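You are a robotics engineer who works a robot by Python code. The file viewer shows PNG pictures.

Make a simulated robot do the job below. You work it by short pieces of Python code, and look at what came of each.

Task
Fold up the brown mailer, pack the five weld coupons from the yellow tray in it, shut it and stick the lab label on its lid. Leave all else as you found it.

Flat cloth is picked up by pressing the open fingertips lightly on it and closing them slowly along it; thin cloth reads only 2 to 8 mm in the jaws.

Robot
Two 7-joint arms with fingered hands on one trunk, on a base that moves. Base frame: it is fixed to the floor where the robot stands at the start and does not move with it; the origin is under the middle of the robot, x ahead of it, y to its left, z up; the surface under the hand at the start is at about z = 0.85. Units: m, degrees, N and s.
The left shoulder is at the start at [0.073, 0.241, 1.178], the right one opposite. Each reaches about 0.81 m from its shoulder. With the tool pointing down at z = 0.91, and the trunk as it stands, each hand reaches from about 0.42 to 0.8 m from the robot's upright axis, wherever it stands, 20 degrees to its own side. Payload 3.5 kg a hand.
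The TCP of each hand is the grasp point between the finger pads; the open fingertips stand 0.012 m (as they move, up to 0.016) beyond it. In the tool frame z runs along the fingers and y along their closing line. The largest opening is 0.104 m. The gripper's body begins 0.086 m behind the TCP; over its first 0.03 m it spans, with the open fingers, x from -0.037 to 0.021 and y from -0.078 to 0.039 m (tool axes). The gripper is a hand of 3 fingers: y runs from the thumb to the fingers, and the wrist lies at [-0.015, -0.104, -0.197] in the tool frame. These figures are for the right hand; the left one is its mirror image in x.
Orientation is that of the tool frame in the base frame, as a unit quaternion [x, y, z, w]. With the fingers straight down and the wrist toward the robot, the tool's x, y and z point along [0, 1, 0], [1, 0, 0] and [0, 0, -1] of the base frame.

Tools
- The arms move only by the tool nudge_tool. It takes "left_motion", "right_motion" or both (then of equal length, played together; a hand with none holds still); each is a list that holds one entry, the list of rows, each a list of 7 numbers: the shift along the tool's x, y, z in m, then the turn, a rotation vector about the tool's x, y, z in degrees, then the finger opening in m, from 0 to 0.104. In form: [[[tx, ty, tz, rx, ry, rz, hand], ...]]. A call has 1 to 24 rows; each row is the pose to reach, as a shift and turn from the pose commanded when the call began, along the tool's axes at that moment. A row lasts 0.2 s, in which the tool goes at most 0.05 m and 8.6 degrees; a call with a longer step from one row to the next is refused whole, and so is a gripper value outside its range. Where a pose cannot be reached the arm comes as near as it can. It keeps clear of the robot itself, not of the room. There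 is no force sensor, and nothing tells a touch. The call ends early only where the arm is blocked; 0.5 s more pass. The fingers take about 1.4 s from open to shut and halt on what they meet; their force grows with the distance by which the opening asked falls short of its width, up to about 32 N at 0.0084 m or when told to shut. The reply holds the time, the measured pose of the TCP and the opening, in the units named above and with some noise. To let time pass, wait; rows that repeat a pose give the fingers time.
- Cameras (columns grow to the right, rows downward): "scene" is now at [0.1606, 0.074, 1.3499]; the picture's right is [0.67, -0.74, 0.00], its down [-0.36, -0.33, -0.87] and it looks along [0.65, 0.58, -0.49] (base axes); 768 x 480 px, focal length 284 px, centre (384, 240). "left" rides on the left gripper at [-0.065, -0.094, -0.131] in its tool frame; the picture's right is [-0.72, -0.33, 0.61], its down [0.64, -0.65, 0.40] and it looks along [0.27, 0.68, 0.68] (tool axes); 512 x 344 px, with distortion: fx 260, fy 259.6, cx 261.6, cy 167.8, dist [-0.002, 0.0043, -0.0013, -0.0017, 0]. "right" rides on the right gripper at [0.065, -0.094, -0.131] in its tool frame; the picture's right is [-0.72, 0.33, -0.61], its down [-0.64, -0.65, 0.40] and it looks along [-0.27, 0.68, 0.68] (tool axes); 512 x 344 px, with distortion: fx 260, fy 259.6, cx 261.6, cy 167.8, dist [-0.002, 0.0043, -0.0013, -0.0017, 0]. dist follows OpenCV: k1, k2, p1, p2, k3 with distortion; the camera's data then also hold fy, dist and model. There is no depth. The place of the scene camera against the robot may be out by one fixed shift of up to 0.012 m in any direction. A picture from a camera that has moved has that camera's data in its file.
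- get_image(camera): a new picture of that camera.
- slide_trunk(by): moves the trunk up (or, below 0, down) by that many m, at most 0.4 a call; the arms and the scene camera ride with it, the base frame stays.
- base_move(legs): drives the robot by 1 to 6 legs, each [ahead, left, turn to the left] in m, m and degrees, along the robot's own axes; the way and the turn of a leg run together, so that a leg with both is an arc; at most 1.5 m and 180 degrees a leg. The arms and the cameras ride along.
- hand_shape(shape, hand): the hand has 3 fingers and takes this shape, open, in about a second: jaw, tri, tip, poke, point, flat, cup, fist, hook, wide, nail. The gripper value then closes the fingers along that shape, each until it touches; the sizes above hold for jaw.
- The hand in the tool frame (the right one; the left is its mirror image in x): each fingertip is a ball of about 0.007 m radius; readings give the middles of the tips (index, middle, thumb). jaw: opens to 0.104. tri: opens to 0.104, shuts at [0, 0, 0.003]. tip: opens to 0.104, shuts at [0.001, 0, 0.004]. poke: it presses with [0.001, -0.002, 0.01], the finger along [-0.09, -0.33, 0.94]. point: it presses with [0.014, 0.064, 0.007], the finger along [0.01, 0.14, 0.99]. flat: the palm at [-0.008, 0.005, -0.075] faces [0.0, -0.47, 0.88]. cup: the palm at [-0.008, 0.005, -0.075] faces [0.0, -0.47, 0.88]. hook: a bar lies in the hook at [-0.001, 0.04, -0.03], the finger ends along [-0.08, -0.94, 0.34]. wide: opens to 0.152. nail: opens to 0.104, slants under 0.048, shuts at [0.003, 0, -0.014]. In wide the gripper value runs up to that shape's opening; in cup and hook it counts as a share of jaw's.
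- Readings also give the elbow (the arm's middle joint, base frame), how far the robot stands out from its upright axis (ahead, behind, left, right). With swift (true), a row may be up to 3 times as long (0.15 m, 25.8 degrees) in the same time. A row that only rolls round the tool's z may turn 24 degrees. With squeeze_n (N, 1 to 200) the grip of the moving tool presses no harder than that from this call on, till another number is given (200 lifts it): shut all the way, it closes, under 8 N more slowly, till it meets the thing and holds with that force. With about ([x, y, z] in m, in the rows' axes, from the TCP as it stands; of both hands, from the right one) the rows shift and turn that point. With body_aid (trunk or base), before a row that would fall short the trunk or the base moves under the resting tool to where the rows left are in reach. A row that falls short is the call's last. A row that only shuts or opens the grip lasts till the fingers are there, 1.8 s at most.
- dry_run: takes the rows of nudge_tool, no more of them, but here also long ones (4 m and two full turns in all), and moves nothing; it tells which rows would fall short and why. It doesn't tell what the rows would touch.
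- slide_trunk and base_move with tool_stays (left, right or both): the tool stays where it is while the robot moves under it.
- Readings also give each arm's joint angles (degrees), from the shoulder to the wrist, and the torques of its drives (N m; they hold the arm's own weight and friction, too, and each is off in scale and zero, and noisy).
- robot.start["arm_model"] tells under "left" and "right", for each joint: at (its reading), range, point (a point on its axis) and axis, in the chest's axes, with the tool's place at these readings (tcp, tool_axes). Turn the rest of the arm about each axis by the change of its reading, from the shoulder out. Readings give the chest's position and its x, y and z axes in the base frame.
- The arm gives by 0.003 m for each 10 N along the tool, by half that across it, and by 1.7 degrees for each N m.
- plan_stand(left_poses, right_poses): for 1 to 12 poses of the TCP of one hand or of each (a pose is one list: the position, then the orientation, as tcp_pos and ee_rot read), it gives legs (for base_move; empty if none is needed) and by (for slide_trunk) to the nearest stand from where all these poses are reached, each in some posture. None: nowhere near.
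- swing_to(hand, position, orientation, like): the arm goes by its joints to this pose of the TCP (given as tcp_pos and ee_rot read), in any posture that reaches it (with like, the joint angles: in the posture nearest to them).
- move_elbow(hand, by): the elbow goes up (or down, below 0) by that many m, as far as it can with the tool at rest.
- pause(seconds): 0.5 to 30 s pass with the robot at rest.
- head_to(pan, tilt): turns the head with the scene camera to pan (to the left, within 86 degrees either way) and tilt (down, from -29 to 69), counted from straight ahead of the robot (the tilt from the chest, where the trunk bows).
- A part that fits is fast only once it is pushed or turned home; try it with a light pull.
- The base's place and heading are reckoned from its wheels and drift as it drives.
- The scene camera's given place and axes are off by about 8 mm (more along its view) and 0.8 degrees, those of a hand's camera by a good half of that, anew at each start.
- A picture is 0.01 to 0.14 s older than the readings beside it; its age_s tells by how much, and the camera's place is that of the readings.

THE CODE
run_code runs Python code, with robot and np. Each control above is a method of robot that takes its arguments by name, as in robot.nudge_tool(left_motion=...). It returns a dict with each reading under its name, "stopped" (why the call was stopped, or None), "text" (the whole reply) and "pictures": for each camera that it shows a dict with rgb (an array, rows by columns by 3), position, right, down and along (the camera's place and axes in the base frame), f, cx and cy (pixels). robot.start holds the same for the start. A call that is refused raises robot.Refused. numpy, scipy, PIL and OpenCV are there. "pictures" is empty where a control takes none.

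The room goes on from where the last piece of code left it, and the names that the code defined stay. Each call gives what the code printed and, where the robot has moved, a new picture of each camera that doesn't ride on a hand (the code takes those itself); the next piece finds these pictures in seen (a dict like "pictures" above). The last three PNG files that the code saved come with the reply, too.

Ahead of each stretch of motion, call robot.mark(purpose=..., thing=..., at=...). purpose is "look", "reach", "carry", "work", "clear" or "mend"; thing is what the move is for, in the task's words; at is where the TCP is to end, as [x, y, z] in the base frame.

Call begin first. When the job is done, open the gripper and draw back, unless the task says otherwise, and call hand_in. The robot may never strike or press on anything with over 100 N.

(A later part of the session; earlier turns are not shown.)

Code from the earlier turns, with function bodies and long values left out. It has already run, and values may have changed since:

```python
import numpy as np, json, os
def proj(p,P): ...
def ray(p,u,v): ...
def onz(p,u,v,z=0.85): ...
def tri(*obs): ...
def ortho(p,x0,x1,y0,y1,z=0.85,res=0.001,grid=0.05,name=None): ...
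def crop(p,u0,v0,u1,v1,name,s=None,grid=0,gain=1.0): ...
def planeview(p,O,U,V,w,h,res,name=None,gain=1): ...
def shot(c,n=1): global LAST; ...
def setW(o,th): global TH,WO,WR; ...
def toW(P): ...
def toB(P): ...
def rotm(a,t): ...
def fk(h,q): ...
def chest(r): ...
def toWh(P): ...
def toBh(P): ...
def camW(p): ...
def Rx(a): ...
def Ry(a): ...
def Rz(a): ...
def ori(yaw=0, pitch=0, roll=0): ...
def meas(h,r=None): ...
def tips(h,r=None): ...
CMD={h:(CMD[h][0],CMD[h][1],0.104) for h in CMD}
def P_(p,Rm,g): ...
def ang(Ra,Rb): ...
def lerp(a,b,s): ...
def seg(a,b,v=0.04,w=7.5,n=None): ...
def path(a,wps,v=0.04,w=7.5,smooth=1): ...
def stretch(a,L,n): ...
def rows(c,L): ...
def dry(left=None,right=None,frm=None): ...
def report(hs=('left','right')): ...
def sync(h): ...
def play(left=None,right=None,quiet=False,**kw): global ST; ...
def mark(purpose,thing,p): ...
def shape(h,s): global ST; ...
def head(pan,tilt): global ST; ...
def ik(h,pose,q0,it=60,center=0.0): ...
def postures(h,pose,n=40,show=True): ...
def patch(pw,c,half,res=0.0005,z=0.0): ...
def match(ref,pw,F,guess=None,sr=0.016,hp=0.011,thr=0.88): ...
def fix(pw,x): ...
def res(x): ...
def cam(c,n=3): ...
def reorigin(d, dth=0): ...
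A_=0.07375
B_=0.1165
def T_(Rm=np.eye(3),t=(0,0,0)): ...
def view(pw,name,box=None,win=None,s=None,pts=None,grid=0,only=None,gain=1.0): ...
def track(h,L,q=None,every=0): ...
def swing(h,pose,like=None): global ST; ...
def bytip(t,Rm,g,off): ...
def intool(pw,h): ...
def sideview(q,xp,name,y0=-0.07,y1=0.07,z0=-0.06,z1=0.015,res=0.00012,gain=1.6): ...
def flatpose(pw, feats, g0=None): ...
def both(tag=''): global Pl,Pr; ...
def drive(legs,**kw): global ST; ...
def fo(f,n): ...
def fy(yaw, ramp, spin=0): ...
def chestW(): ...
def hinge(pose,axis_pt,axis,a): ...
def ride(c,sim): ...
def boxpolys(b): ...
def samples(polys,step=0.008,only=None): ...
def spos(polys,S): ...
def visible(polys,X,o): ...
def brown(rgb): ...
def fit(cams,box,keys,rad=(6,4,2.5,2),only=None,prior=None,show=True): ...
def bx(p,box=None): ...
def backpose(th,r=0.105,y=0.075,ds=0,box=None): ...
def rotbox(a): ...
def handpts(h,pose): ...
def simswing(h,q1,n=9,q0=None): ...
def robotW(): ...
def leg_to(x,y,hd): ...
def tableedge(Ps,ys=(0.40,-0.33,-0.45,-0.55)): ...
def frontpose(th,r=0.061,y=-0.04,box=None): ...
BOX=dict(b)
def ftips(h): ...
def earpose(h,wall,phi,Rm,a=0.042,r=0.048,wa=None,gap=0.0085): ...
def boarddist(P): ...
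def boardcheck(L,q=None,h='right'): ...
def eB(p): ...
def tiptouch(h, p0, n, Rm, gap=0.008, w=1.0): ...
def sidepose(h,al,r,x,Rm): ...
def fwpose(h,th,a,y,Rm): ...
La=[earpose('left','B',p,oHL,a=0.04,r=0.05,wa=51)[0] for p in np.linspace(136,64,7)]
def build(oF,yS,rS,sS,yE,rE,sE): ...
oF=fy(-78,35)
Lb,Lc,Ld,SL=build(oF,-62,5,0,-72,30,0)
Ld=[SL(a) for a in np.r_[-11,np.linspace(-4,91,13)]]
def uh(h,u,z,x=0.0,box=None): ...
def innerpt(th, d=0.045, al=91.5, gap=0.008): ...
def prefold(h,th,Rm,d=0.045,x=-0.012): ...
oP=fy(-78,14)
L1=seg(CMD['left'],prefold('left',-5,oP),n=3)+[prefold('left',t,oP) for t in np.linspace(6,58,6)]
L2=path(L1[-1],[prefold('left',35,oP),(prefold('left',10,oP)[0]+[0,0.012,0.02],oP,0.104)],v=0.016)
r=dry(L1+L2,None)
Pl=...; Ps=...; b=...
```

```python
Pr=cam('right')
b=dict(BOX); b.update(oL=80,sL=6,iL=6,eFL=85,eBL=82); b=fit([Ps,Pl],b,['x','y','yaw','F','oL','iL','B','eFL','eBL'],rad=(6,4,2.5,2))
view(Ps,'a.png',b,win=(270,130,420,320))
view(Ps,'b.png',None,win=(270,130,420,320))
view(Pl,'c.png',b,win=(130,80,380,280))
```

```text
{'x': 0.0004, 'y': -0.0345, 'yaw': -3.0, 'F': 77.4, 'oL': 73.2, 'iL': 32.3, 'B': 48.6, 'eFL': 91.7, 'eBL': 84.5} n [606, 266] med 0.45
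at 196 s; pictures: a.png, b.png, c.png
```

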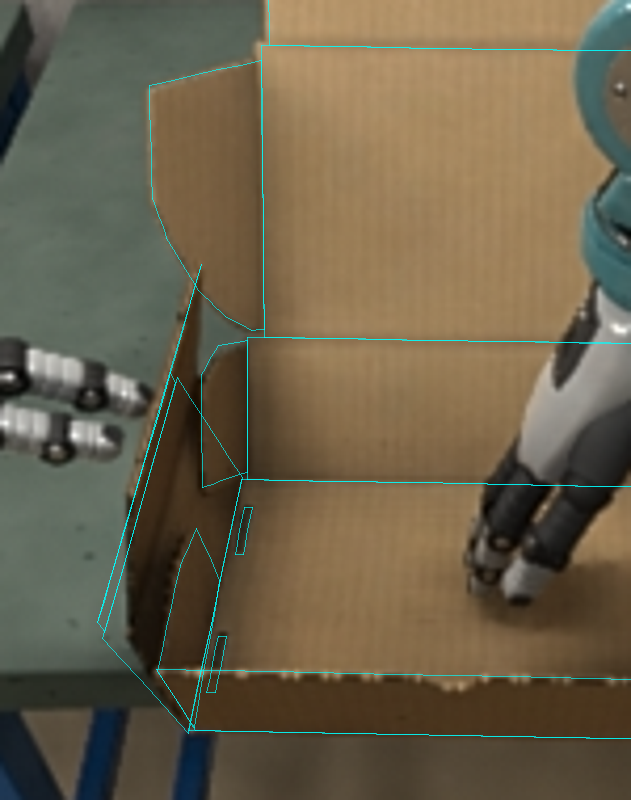

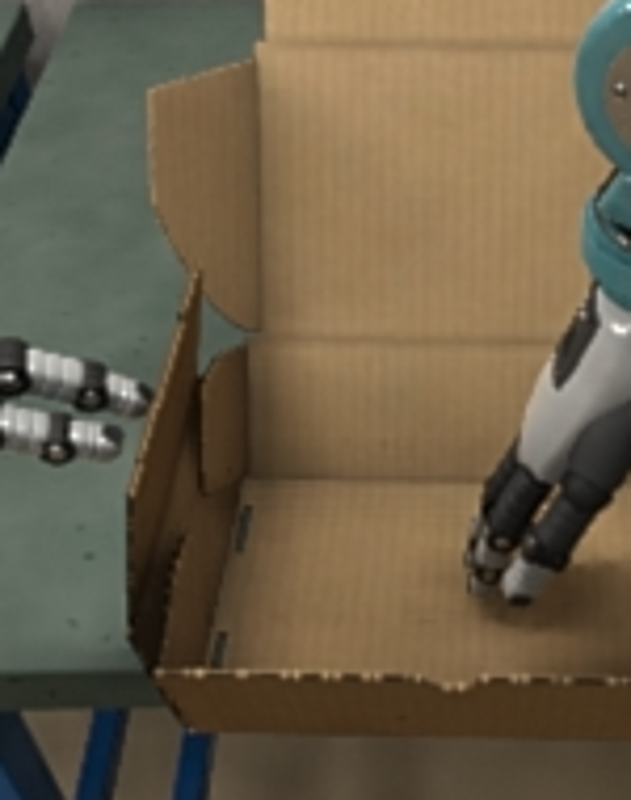

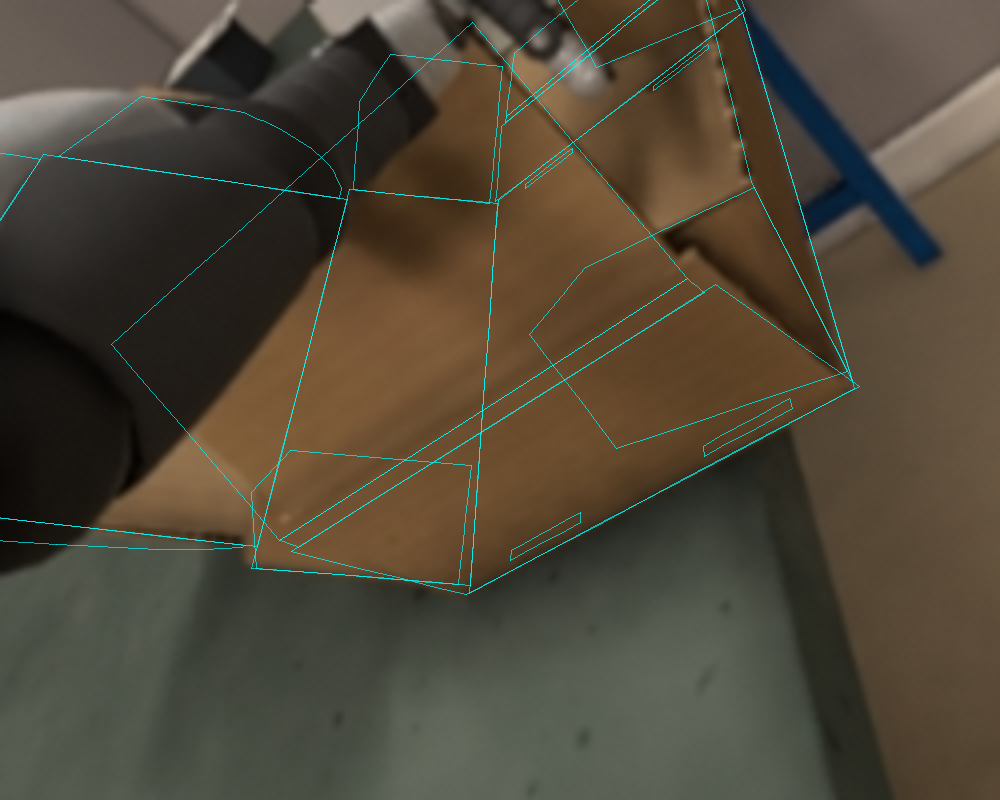

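```python
b.update(oL=82,sL=10,iL=10,eFL=88,eBL=85); b=fit([Ps],b,['x','y','yaw','F','B','eBR','eFR','dR'],rad=(3,2.5,2))
BOX.update(b)
def earframe(k,box):
    P=boxpolys(box)[k]; ua=(P[1]-P[0])/np.linalg.norm(P[1]-P[0]); ur=(P[4]-P[0])/np.linalg.norm(P[4]-P[0]); n=np.cross(ua,ur)
    if (n[1]>0)!=(k[-1]=='R'): n=-n
    return P[0]-0.004*ua,ua,ur,n
def eargrip(Bw,back=0.0,g=0.0,press=0.0,a=0.045,r=0.034,lam=22,k='eBR'):
    bb=dict(BOX); bb['B']=Bw; o,ua,ur,n=earframe(k,bb); l=np.radians(lam)
    z=-(ua*np.cos(l)+ur*np.sin(l)); Rm=np.array([np.cross(n,z),n,z]).T
    return (o+a*ua+r*ur-back*z-np.array([0,0,press]),Rm,g)
B0=BOX['B']
c=CMD['right']; up=(c[0]+[0.0,0,0.045],c[1],0.104)
R1=seg(c,up,n=3)
R2=path(up,[eargrip(B0,0.06,0.05),eargrip(B0,0.025,0.034),eargrip(B0,0.0,0.028)],v=0.02,w=7)
R3=[eargrip(B0,press=0.002),eargrip(B0,press=0.004)]+[eargrip(t,press=0.004) for t in np.linspace(B0+4,86,9)]
for ps in R2+R3[-1:]: print(np.round(ps[0],3),round(ps[2],3))
track('right',R1+R2+R3,every=4); boardcheck(R1+R2+R3); r=dry(None,R1+R2+R3)
view(Pr,'a.png',BOX)
```

```text
{'x': -0.0005, 'y': -0.0353, 'yaw': -2.6, 'F': 77.1, 'B': 48.3, 'eBR': 81.9, 'eFR': 80.9, 'dR': 0.8} n [641] med 0.38
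[ 0.003 -0.145  0.095] 0.096
[ 0.018 -0.148  0.098] 0.089
[ 0.033 -0.15   0.101] 0.081
[ 0.048 -0.153  0.104] 0.073
[ 0.063 -0.156  0.107] 0.065
[ 0.078 -0.158  0.11 ] 0.058
[ 0.088 -0.16   0.108] 0.05
[ 0.087 -0.16   0.097] 0.042
[ 0.081 -0.159  0.081] 0.034
[ 0.077 -0.158  0.069] 0.031
[ 0.073 -0.157  0.057] 0.028
[ 0.037 -0.155  0.044] 0.0
   0 [ 88  16 -83  78  79 -92 -20] 0.0 elb [-0.16 -0.33  0.28] wr [ 0.01 -0.11  0.28]
   4 [ 89  17 -76  67  89 -92 -35] 0.0 elb [-0.16 -0.34  0.29] wr [ 0.06 -0.16  0.32]
   8 [ 91   8 -64  25 103 -99 -70] 0.0211 elb [-0.15 -0.29  0.3 ] wr [ 0.13 -0.26  0.3 ]
   12 [ 84   9 -59  25 102 -98 -74] 0.0333 elb [-0.15 -0.3   0.27] wr [ 0.13 -0.28  0.25]
   16 [ 83   9 -58  25 100 -95 -78] 0.0169 elb [-0.15 -0.3   0.26] wr [ 0.12 -0.27  0.23]
   20 [ 73  24 -57  62  96 -81 -68] 0.0 elb [-0.19 -0.38  0.22] wr [ 0.07 -0.27  0.24]
   24 [ 65  35 -57  88  85 -66 -64] 0.0 elb [-0.22 -0.43  0.2 ] wr [ 0.   -0.27  0.24]
right end [ 65  35 -57  88  85 -66 -64] worst 0.0392 margin 14.4 elb [-0.22 -0.43  0.2 ] wr [ 0.   -0.27  0.24]
board clearance wrist,forearm,hand,cam [0.061 0.061 0.057 0.084]
right hand would fall short: row 9, 10, 11, 12, 13, 14, 15, 16 (row 9: the arm is stretched; short by 0.013 m and 5.0 degrees; another posture of the arm reaches the last pose; with body_aid the robot looks for a place from which the rows are in reach)
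right fingertips at the last pose, as now bent (base frame): [[0.193, 0.522, 0.915], [0.209, 0.542, 0.918], [0.182, 0.472, 0.927]]
at 196 s; pictures: scene, a.png
```

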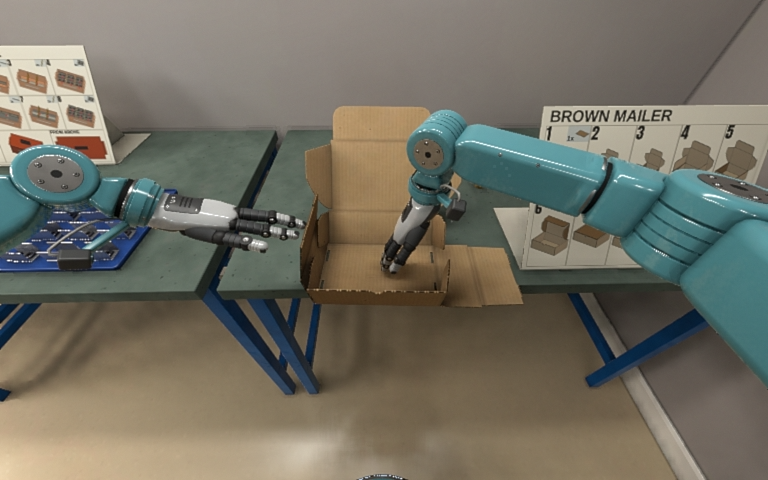

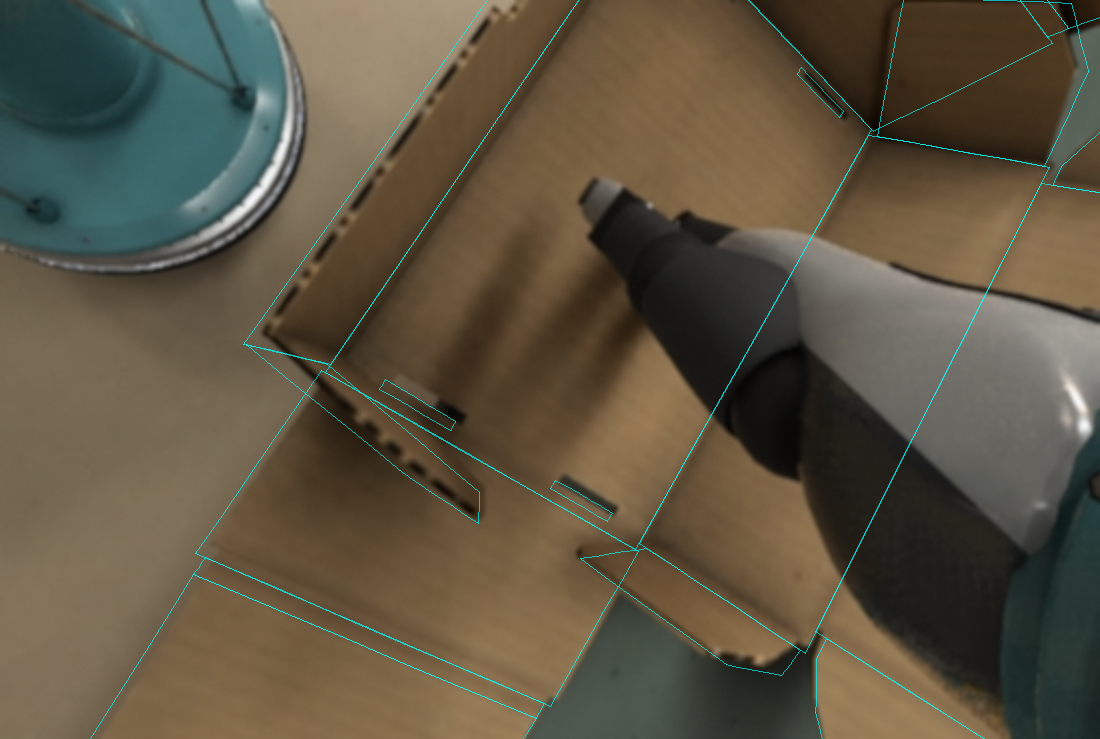

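```python
LAM=38
R2=path(up,[eargrip(B0,0.058,0.05,lam=LAM+4),eargrip(B0,0.025,0.034,lam=LAM),eargrip(B0,0.0,0.028,lam=LAM)],v=0.02,w=7)
R3=[eargrip(B0,press=0.002,lam=LAM),eargrip(B0,press=0.004,lam=LAM)]+[eargrip(t,press=0.004,lam=LAM) for t in np.linspace(B0+4,86,9)]
track('right',R1+R2+R3,every=4); boardcheck(R1+R2+R3); r=dry(None,R1+R2+R3)
print(np.round(boxpolys(BOX)['eBR'],3)); print([np.round(p[0],3).tolist() for p in R2])
```

```text
0 [ 88  16 -83  78  79 -92 -20] 0.0 elb [-0.16 -0.33  0.28] wr [ 0.01 -0.11  0.28]
   4 [ 89  21 -76  77  86 -89 -31] 0.0 elb [-0.16 -0.36  0.29] wr [ 0.03 -0.16  0.32]
   8 [ 84  25 -64  63 100 -83 -60] 0.0 elb [-0.17 -0.38  0.27] wr [ 0.08 -0.26  0.31]
   12 [ 81  18 -62  44 104 -84 -74] 0.0 elb [-0.16 -0.35  0.25] wr [ 0.11 -0.28  0.25]
   16 [ 78  22 -62  54 102 -79 -73] 0.0001 elb [-0.18 -0.37  0.24] wr [ 0.09 -0.28  0.24]
   20 [ 70  35 -62  83  93 -62 -67] 0.0 elb [-0.21 -0.43  0.22] wr [ 0.02 -0.27  0.24]
   24 [ 63  44 -64 101  76 -47 -62] 0.0 elb [-0.25 -0.46  0.2 ] wr [-0.05 -0.27  0.21]
right end [ 63  44 -64 101  76 -47 -62] worst 0.0002 margin 19.6 elb [-0.25 -0.46  0.2 ] wr [-0.05 -0.27  0.21]
board clearance wrist,forearm,hand,cam [0.066 0.066 0.067 0.102]
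every row is in reach
right fingertips at the last pose, as now bent (base frame): [[0.189, 0.52, 0.909], [0.204, 0.539, 0.918], [0.176, 0.469, 0.911]]
[[ 0.071 -0.152  0.004]
 [ 0.116 -0.154  0.055]
 [ 0.08  -0.159  0.083]
 [ 0.053 -0.161  0.089]
 [ 0.019 -0.159  0.05 ]]
[[0.0, -0.145, 0.095], [0.012, -0.148, 0.098], [0.024, -0.151, 0.101], [0.036, -0.154, 0.105], [0.048, -0.157, 0.108], [0.06, -0.159, 0.111], [0.07, -0.161, 0.11], [0.073, -0.161, 0.098], [0.074, -0.159, 0.083], [0.073, -0.158, 0.069], [0.073, -0.157, 0.057]]
at 196 s; pictures: scene
```

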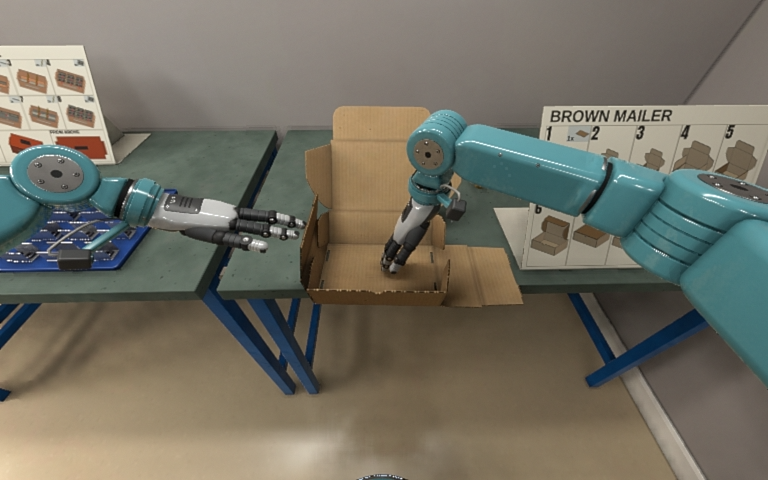

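```python
def eargrip(Bw,back=0.0,g=0.0,press=0.0,a=0.045,r=0.034,lam=38,k='eBR',pit=-10):
    bb=dict(BOX); bb['B']=Bw; o,ua,ur,n=earframe(k,bb); l=np.radians(lam)
    z=-(ua*np.cos(l)+ur*np.sin(l)); Rm=np.array([np.cross(n,z),n,z]).T@Rx(-pit)
    return (o+a*ua+r*ur-back*z-np.array([0,0,press]),Rm,g)
ps=eargrip(B0); print(np.round(ps[1],2))
R2=path(up,[eargrip(B0,0.058,0.05,lam=42,pit=-14),eargrip(B0,0.025,0.034),eargrip(B0,0.0,0.028)],v=0.02,w=7)
R3=[eargrip(B0,press=0.002),eargrip(B0,press=0.004)]+[eargrip(t,press=0.004) for t in np.linspace(B0+4,86,9)]
track('right',R1+R2+R3,every=6); boardcheck(R1+R2+R3); r=dry(None,R1+R2+R3)
```

```text
[[-1.   -0.07 -0.05]
 [-0.07  0.99 -0.08]
 [ 0.06 -0.08 -1.  ]]
   0 [ 88  16 -83  78  79 -92 -20] 0.0 elb [-0.16 -0.33  0.28] wr [ 0.01 -0.11  0.28]
   6 [ 88  21 -70  64  92 -86 -51] 0.0 elb [-0.16 -0.36  0.29] wr [ 0.07 -0.21  0.33]
   12 [ 83  16 -67  46  98 -84 -70] 0.0 elb [-0.16 -0.33  0.26] wr [ 0.11 -0.24  0.26]
   18 [ 76  33 -69  86  83 -64 -55] 0.0 elb [-0.2  -0.42  0.23] wr [ 0.01 -0.24  0.25]
right end [ 70  42 -71 105  61 -52 -44] worst 0.0002 margin 19.6 elb [-0.24 -0.45  0.22] wr [-0.06 -0.24  0.23]
board clearance wrist,forearm,hand,cam [0.101 0.101 0.101 0.124]
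every row is in reach
right fingertips at the last pose, as now bent (base frame): [[0.196, 0.527, 0.895], [0.212, 0.545, 0.902], [0.177, 0.478, 0.903]]
at 196 s; pictures: scene
```

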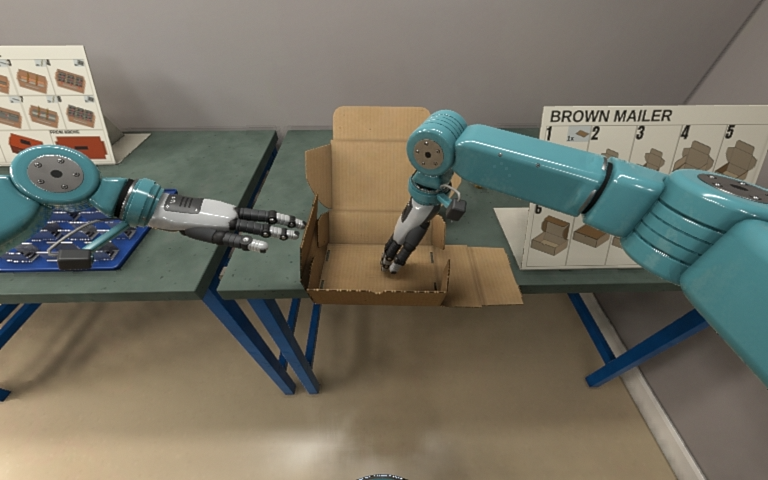

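```python
mark("reach","right back ear of the brown mailer",R2[-1][0])
play(right=R1,quiet=True)
shape('right','jaw')
play(right=R2)
Ps=cam('scene'); Pr=cam('right'); b=fit([Ps],BOX,['x','y','yaw','F','B','eBR'],rad=(4,2.5,2))
view(Ps,'a.png',b,win=(280,100,540,320),pts=list(tips('right')))
view(Pr,'b.png',b,pts=list(tips('right')))
```

```text
right tcp [ 0.0722 -0.157   0.0557] err mm [-0.4 -0.2 -1.1] rot [-0.  -0.1  0. ] g 0.0282 q [82.2, 16.0, -64.6, 46.6, 95.7, -84.9, -69.0]
   tips tool [[0.006, 0.0199, 0.0028], [-0.0099, 0.0202, 0.0025], [0.0005, -0.0183, 0.0019]] 
   tips W [[0.0647, -0.1378, 0.0516], [0.0805, -0.1364, 0.051], [0.0729, -0.1754, 0.0553]] tq [11.57, 0.43, 4.08, 2.38, 0.5, 0.18, -0.03] elb [-0.16 -0.34  0.25]
{'x': -0.0008, 'y': -0.0413, 'yaw': -0.2, 'F': 76.9, 'B': 48.5, 'eBR': 83.7} n [480] med 0.42
at 201 s; pictures: scene, a.png, b.png
```

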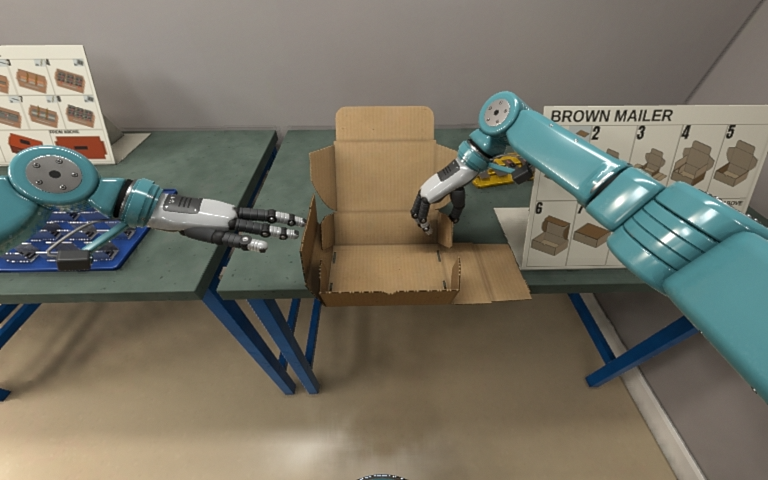

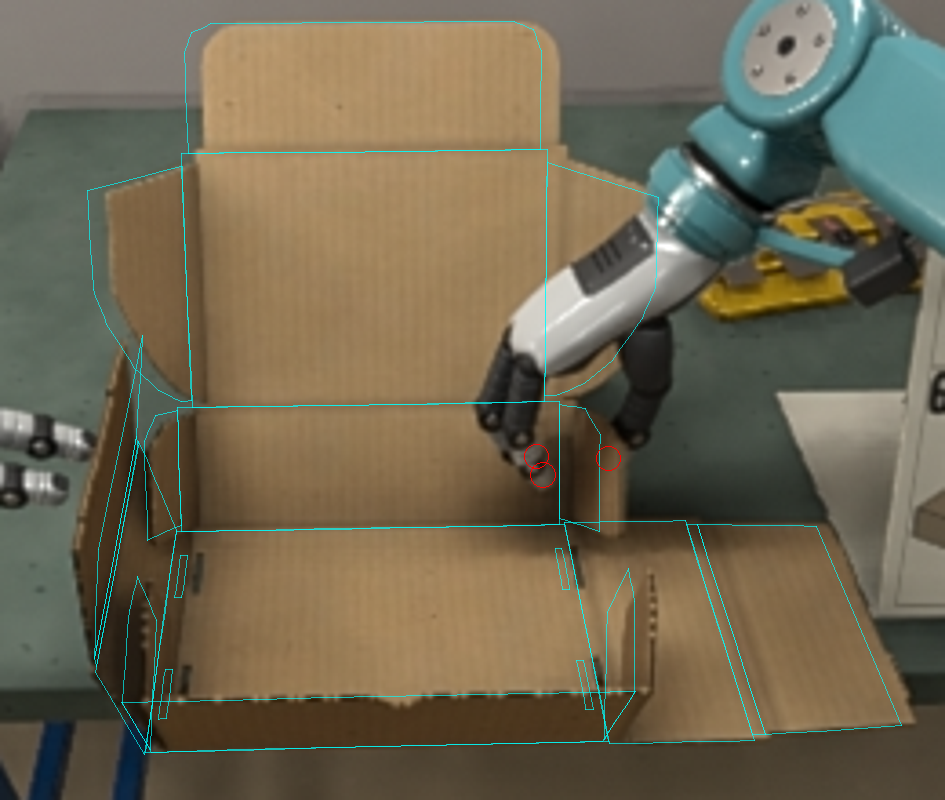

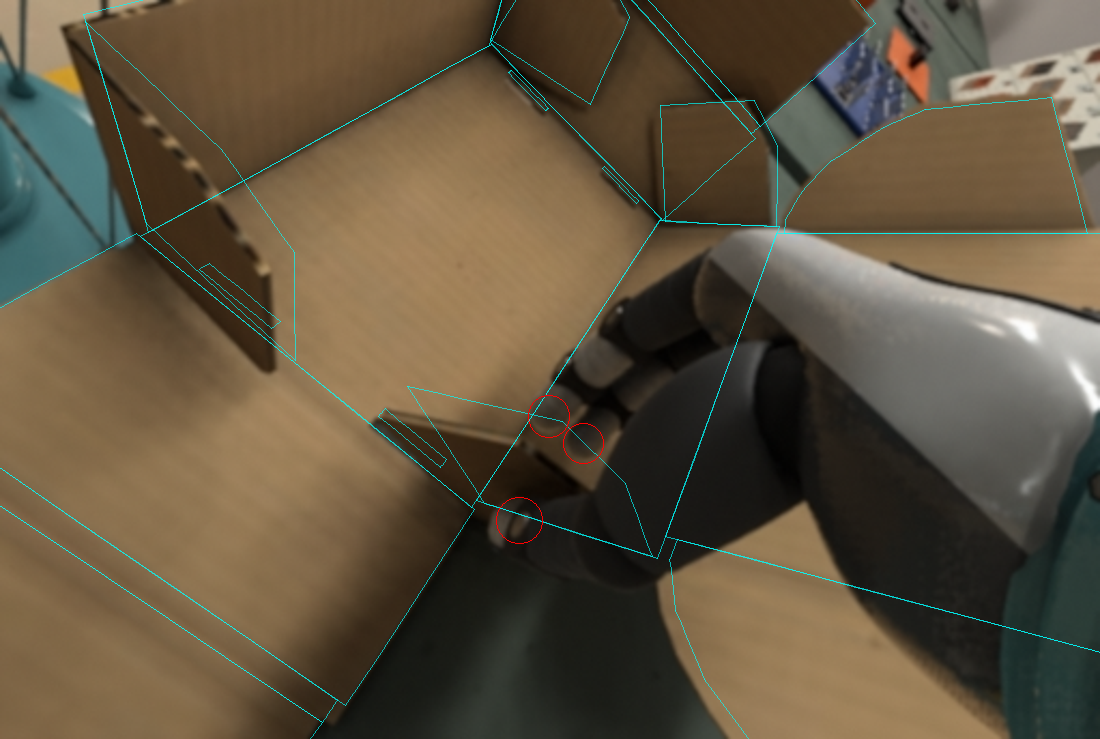

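```python
b=dict(BOX); b.update(y=-0.047,yaw=-0.7); b=fit([Ps],b,['x','y','yaw','F','B'],rad=(6,4,2.5,2)); b=fit([Ps,Pr],b,['eBR','eFR','oL','dL','F'],rad=(6,4,2.5,2))
view(Ps,'a.png',b,win=(280,100,540,320),pts=list(tips('right')))
view(Pr,'b.png',b,pts=list(tips('right')))
```

```text
{'x': -0.0008, 'y': -0.0512, 'yaw': -0.2, 'F': 76.9, 'B': 48.7} n [650] med 0.39
{'eBR': 81.8, 'eFR': 82.1, 'oL': 80.3, 'dL': 48.5, 'F': 76.9} n [656, 248] med 0.47
at 201 s; pictures: a.png, b.png
```

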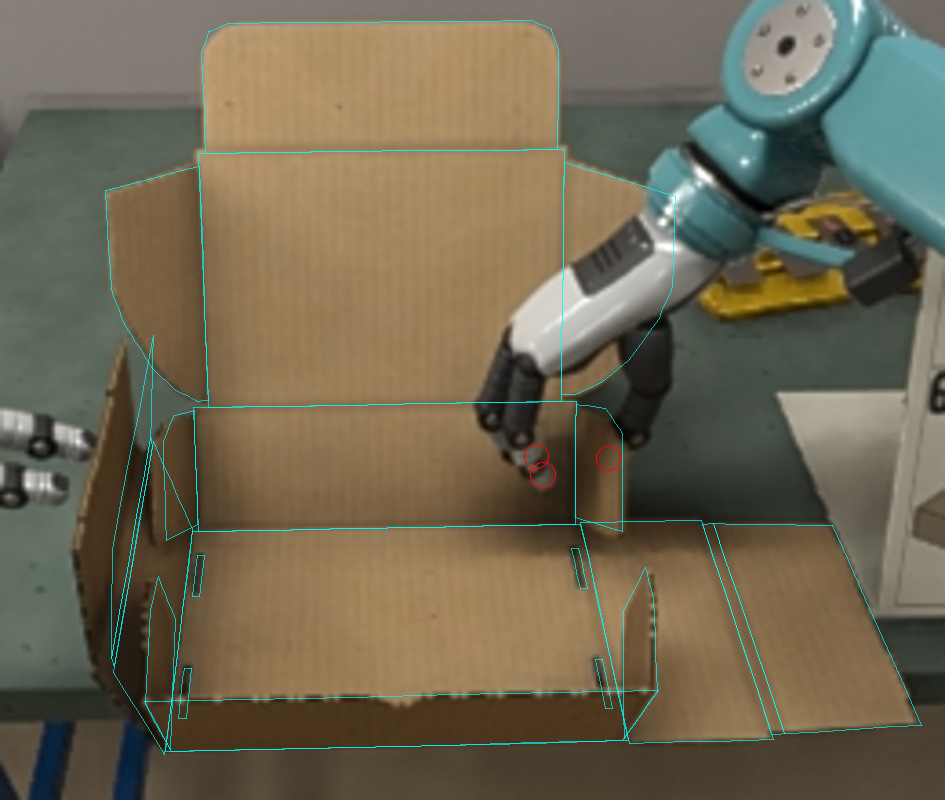

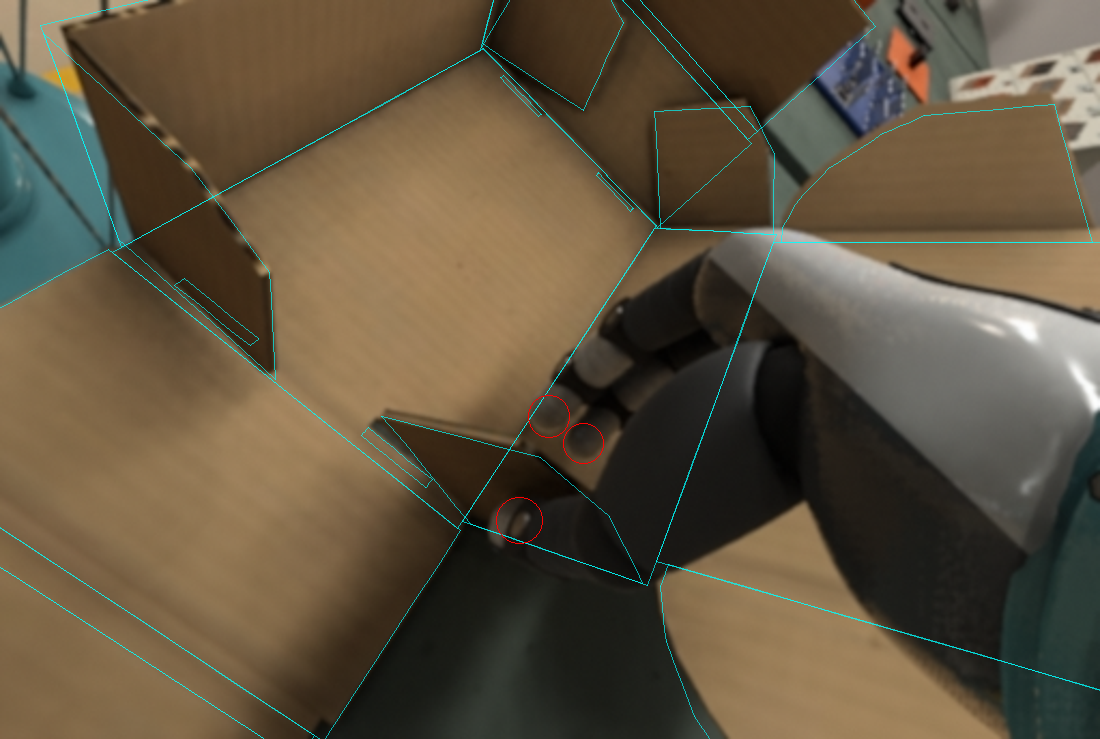

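```python
Pl=cam('left')
b.update(oL=70,sL=8,iL=7,eBL=77,eFL=83); b=fit([Ps,Pl,Pr],b,['oL','iL','eBL','eFL'],rad=(5,4,2.5,2))
view(Ps,'a.png',b,win=(270,130,420,320),pts=list(tips('left')))
view(Pl,'c.png',b,win=(130,60,380,260),pts=list(tips('left')))
print(np.round(boxpolys(b)['iL'],3))
```

```text
{'oL': 74.5, 'iL': 4.6, 'eBL': 79.2, 'eFL': 85.6} n [679, 273, 247] med 0.5
[[-0.072  0.086  0.078]
 [ 0.072  0.085  0.078]
 [ 0.068  0.089  0.149]
 [-0.069  0.09   0.149]]
at 201 s; pictures: a.png, c.png
```

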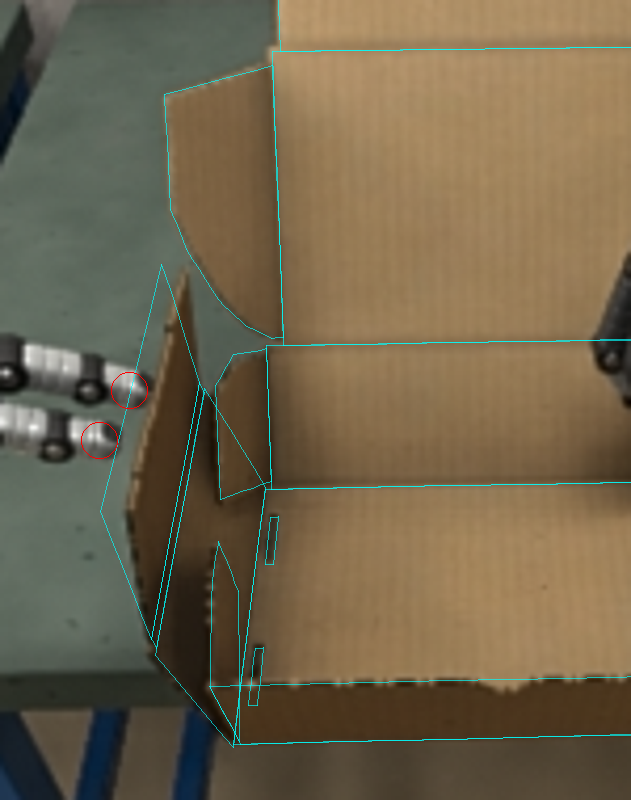

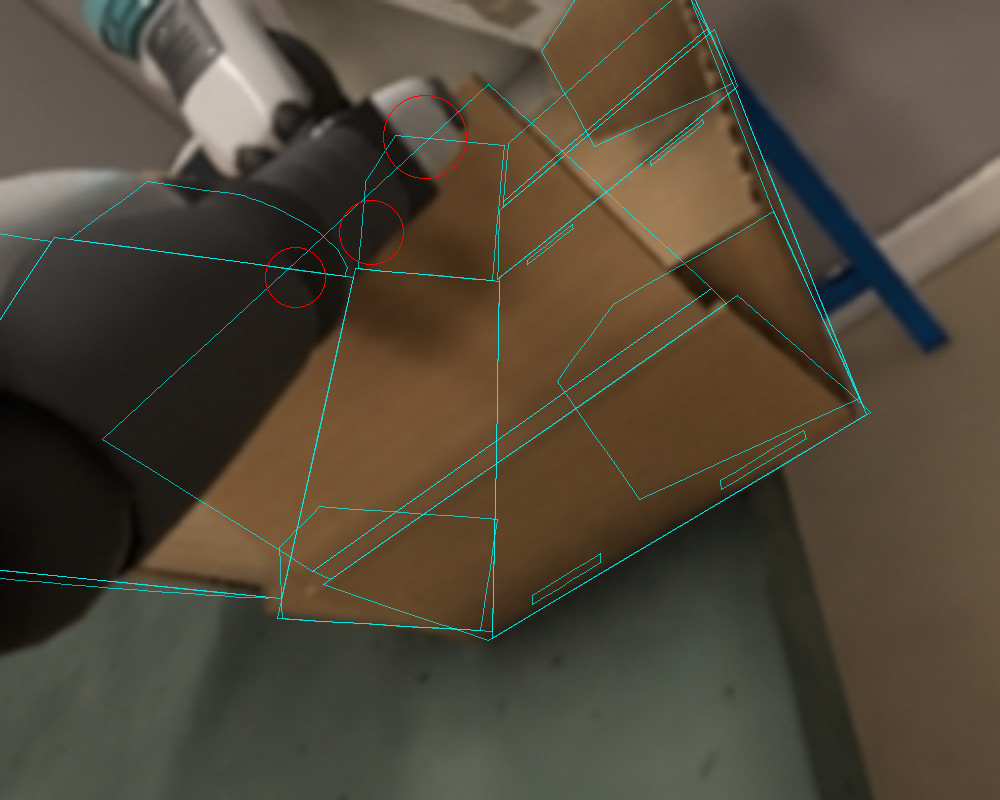

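```python
b.update(sL=10,iL=10); BOX.update(b); B0=BOX['B']
g=eargrip(B0); print(np.round(g[0],4))
R2=seg(CMD['right'],eargrip(B0,g=0.012),n=2)+[eargrip(B0,g=0.0)]*2+[eargrip(B0,press=0.002),eargrip(B0,press=0.004)]
mark("work","right back ear of the brown mailer",R2[-1][0])
play(right=R2)
shape('left','jaw'); report(['left'])
Ps=cam('scene'); Pr=cam('right'); Pl=cam('left'); b=fit([Ps],BOX,['x','y','yaw','F','B','eBR','oL'],rad=(6,4,2.5,2))
view(Ps,'a.png',b,win=(240,100,540,320),pts=list(tips('right'))+list(tips('left')))
view(Pr,'b.png',b,pts=list(tips('right')))
```

```text
[ 0.077  -0.1696  0.0568]
right tcp [ 0.076  -0.1685  0.0559] err mm [-0.9  1.2  3.1] rot [ 0.2  0.4 -0.3] g 0.0047 q [83.2, 14.6, -64.1, 41.0, 96.2, -87.1, -74.9]
   tips tool [[0.0061, 0.006, 0.0017], [-0.012, 0.0051, 0.0029], [0.0013, -0.0069, 0.0012]] 
   tips W [[0.0693, -0.1633, 0.0541], [0.0873, -0.1624, 0.0519], [0.0755, -0.1755, 0.0553]] tq [9.46, 1.42, 1.56, 1.2, -0.41, 0.06, 0.01] elb [-0.16 -0.33  0.26]
left tcp [-0.0373  0.1839  0.1025] err mm [ 0.6 -0.1  0.8] rot [-0.5 -0.3  0.1] g 0.1002 q [57.1, 64.6, -49.1, 105.2, 112.4, -59.5, -51.3]
   tips tool [[-0.0055, 0.0577, 0.0022], [0.0118, 0.0677, 0.0019], [-0.0092, -0.0533, 0.004]] 
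   tips W [[-0.031, 0.1276, 0.1149], [-0.0121, 0.1219, 0.1178], [-0.0569, 0.2315, 0.0852]] tq [8.1, 4.96, 3.94, 1.81, 0.21, -0.29, 0.11] elb [-0.3   0.47  0.24]
{'x': -0.0013, 'y': -0.0571, 'yaw': -0.1, 'F': 77.0, 'B': 47.4, 'eBR': 89.7, 'oL': 74.5} n [619] med 0.36
at 205 s; pictures: scene, a.png, b.png
```

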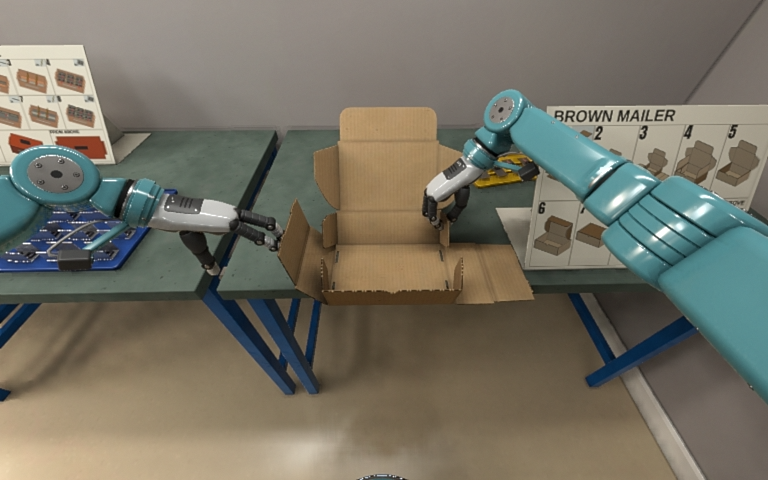

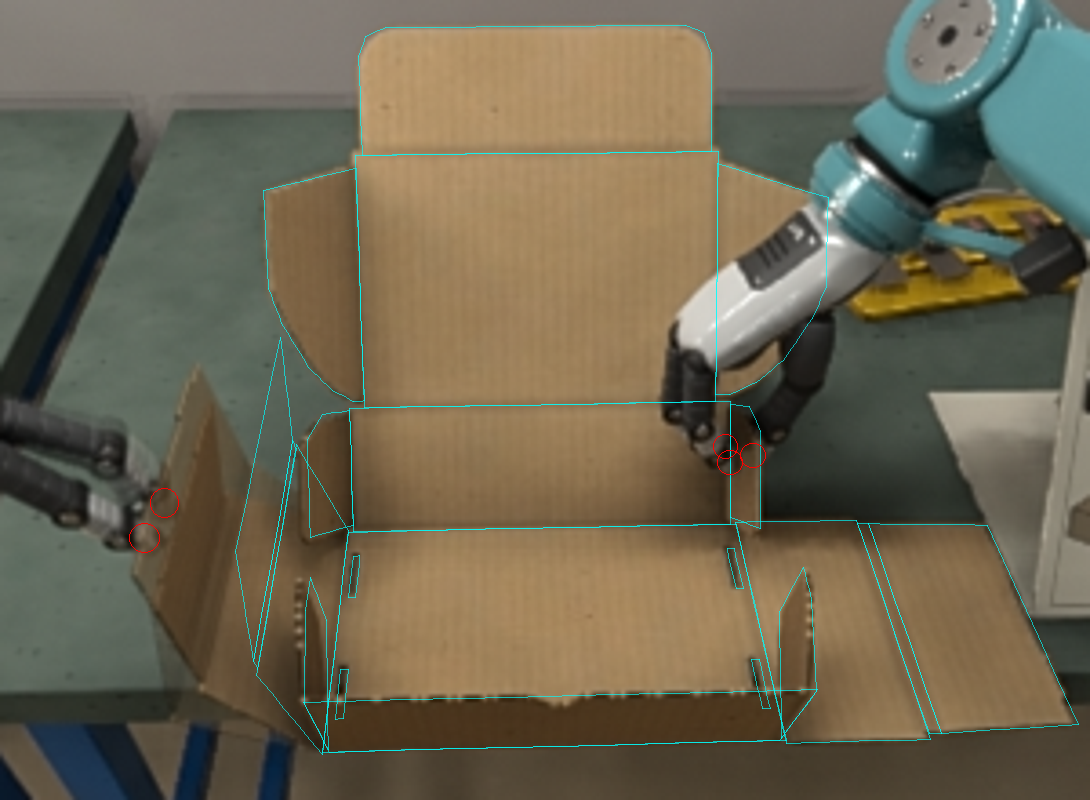

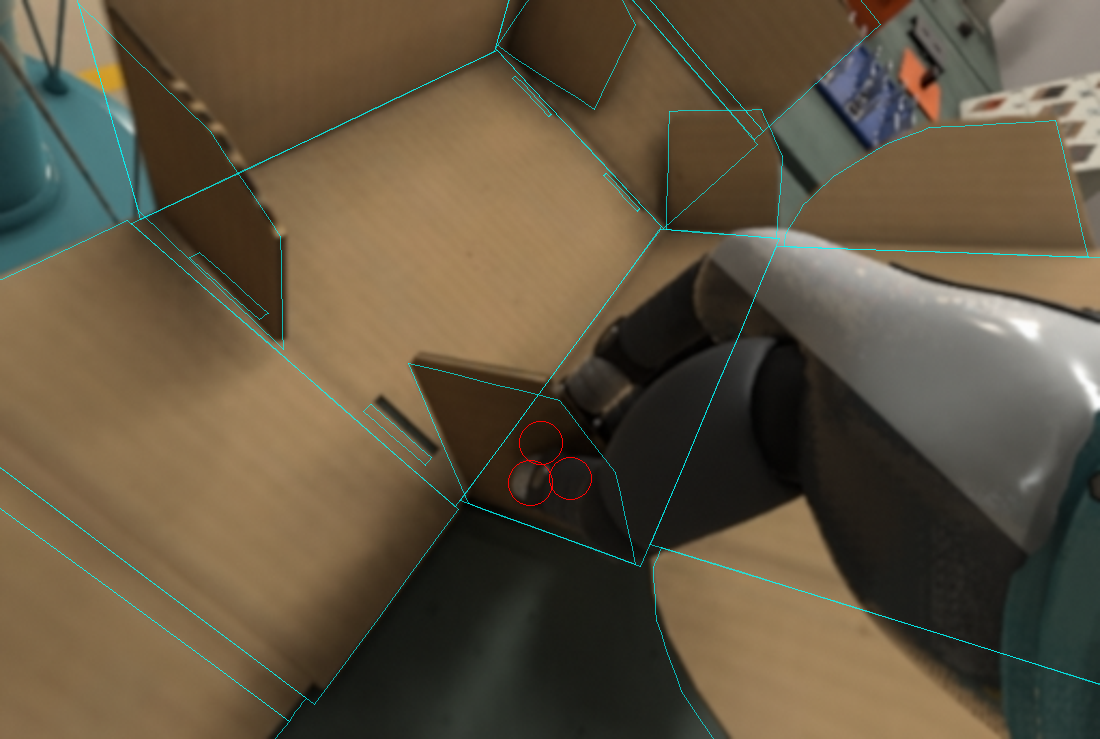

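```python
Ps=cam('scene'); Pr=cam('right'); Pl=cam('left'); b.update(oL=55,sL=10,iL=10,eFL=83,eBL=79); b=fit([Ps],b,['x','y','yaw','F','B','eBR','oL','iL'],rad=(10,8,6,4,2.5,2))
view(Ps,'a.png',b,win=(240,100,540,320),pts=list(tips('right'))+list(tips('left')))
view(Pl,'b.png',b,pts=list(tips('left')))
print(np.round(boxpolys(b)['iL'],3))
```

```text
{'x': -0.0002, 'y': -0.0563, 'yaw': -0.7, 'F': 77.0, 'B': 47.4, 'eBR': 89.8, 'oL': 53.0, 'iL': 20.4} n [672] med 0.33
[[-0.07   0.108  0.065]
 [ 0.074  0.106  0.065]
 [ 0.071  0.115  0.136]
 [-0.067  0.116  0.136]]
at 205 s; pictures: a.png, b.png
```

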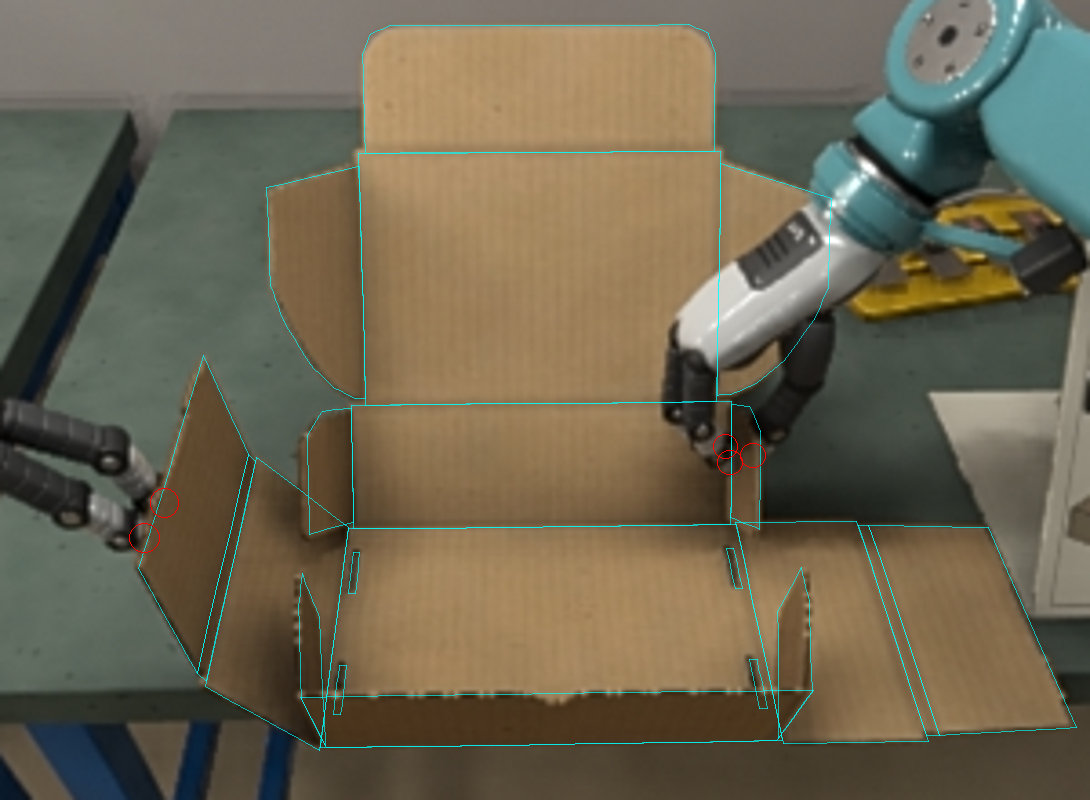

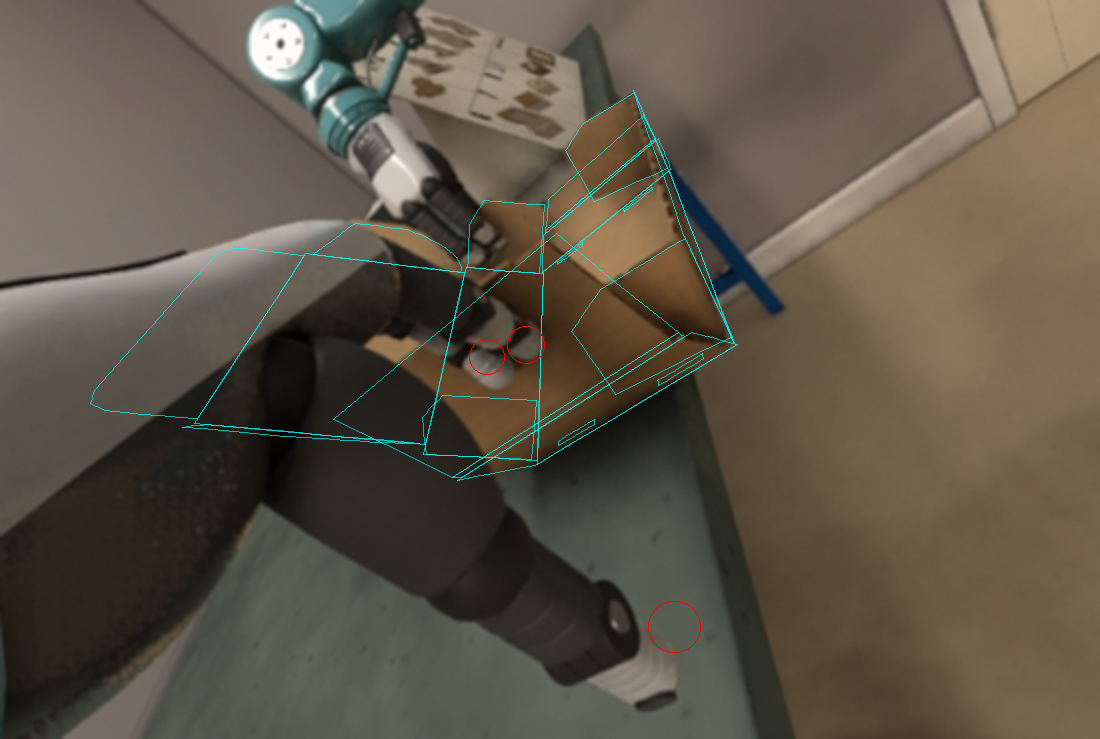

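```python
BOX.update(b); B0=BOX['B']
def sideR(h,pitch,lean=15,box=None):
    box=box or BOX; return Rz(box['yaw'])@Ry(-lean)@ori(-90 if h=='left' else 90,pitch)
def jawf(h,f,pitch,g,x=-0.008,lean=15,box=None):
    # jaw pose with the fingertip centres at f=(u,h)
    Rm=sideR(h,pitch,lean,box); return (uh(h,f[0],f[1],x,box)-Rm@np.array([0,g/2+0.006,0.003]),Rm,g)
def jawft(h,f,t,x=-0.008,lean=15,box=None,dg=0.0):
    d=np.array(f)-np.array(t); pitch=np.degrees(np.arctan2(d[1]/np.cos(np.radians(lean)),d[0])); g=np.hypot(d[0],d[1]/np.cos(np.radians(lean)))-0.012
    p=jawf(h,f,pitch,g,x,lean,box); return (p[0],p[1],max(g+dg,0))
def fpt(th,al,d=0.045):
    p,n=innerpt(th,d,al); return p+0.008*n
dy=np.array([0,0.02,0])
c=CMD['right']; Ra=[(c[0]+dy*k,c[1],0.0) for k in(0.25,0.65,1,1)]
BOX2=dict(BOX); BOX2['y']+=0.02
La=seg(CMD['left'],jawf('left',fpt(30,51,0.05),28,0.075,box=BOX2),n=4)
hp=bx([A_,0,0.0008],BOX2); ax=Rz(BOX['yaw'])@np.array([0,-1.0,0])
g0=(Ra[-1][0]+[0,0,0.004],c[1],0.0)
def upr(Bw,press=0.004):
    p=hinge(g0,hp,ax,Bw-B0); return (p[0]-[0,0,press],p[1],0.0)
Rb=[upr(t) for t in np.linspace(B0+3,85,11)]
Lb=[jawf('left',fpt(31,a,0.05),30,g,box=BOX2) for a,g in zip([57,64,71,78,83,85],[0.07,0.065,0.06,0.055,0.055,0.055])]
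for ps in La+Lb: print(np.round(ps[0]+ps[1]@[0,ps[2]/2+.006,0.003],3),np.round(ps[0]+ps[1]@[0,-ps[2]/2-.006,0.003],3))
print(np.round(Rb[-1][0],3))
track('left',La+Lb); track('right',Ra+Rb); r=dry(La+Lb,Ra+Rb)
```

```text
[-0.022  0.132  0.114] [-0.035  0.235  0.08 ]
[-0.017  0.136  0.114] [-0.021  0.231  0.077]
[-0.012  0.14   0.113] [-0.007  0.226  0.074]
[-0.006  0.145  0.112] [0.006 0.222 0.073]
[-0.006  0.132  0.118] [0.006 0.203 0.079]
[-0.006  0.117  0.124] [0.005 0.184 0.087]
[-0.006  0.102  0.127] [0.004 0.164 0.093]
[-0.007  0.086  0.129] [0.003 0.144 0.097]
[-0.007  0.075  0.129] [0.003 0.133 0.097]
[-0.007  0.071  0.129] [0.003 0.129 0.096]
[ 0.042 -0.149  0.044]
left end [ 55  51 -46  96 121 -58 -78] worst 0.0 margin 36.3 elb [-0.26  0.43  0.2 ] wr [-0.02  0.29  0.23]
right end [ 67  40 -68 103  63 -54 -50] worst 0.0001 margin 28.5 elb [-0.23 -0.45  0.21] wr [-0.05 -0.23  0.23]
every row is in reach
left fingertips at the last pose, as now bent (base frame): [[0.128, 0.615, 0.99], [0.143, 0.621, 0.993], [0.11, 0.719, 0.935]]
right fingertips at the last pose, as now bent (base frame): [[0.252, 0.457, 0.89], [0.265, 0.464, 0.898], [0.259, 0.448, 0.894]]
at 205 s; pictures: scene
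```

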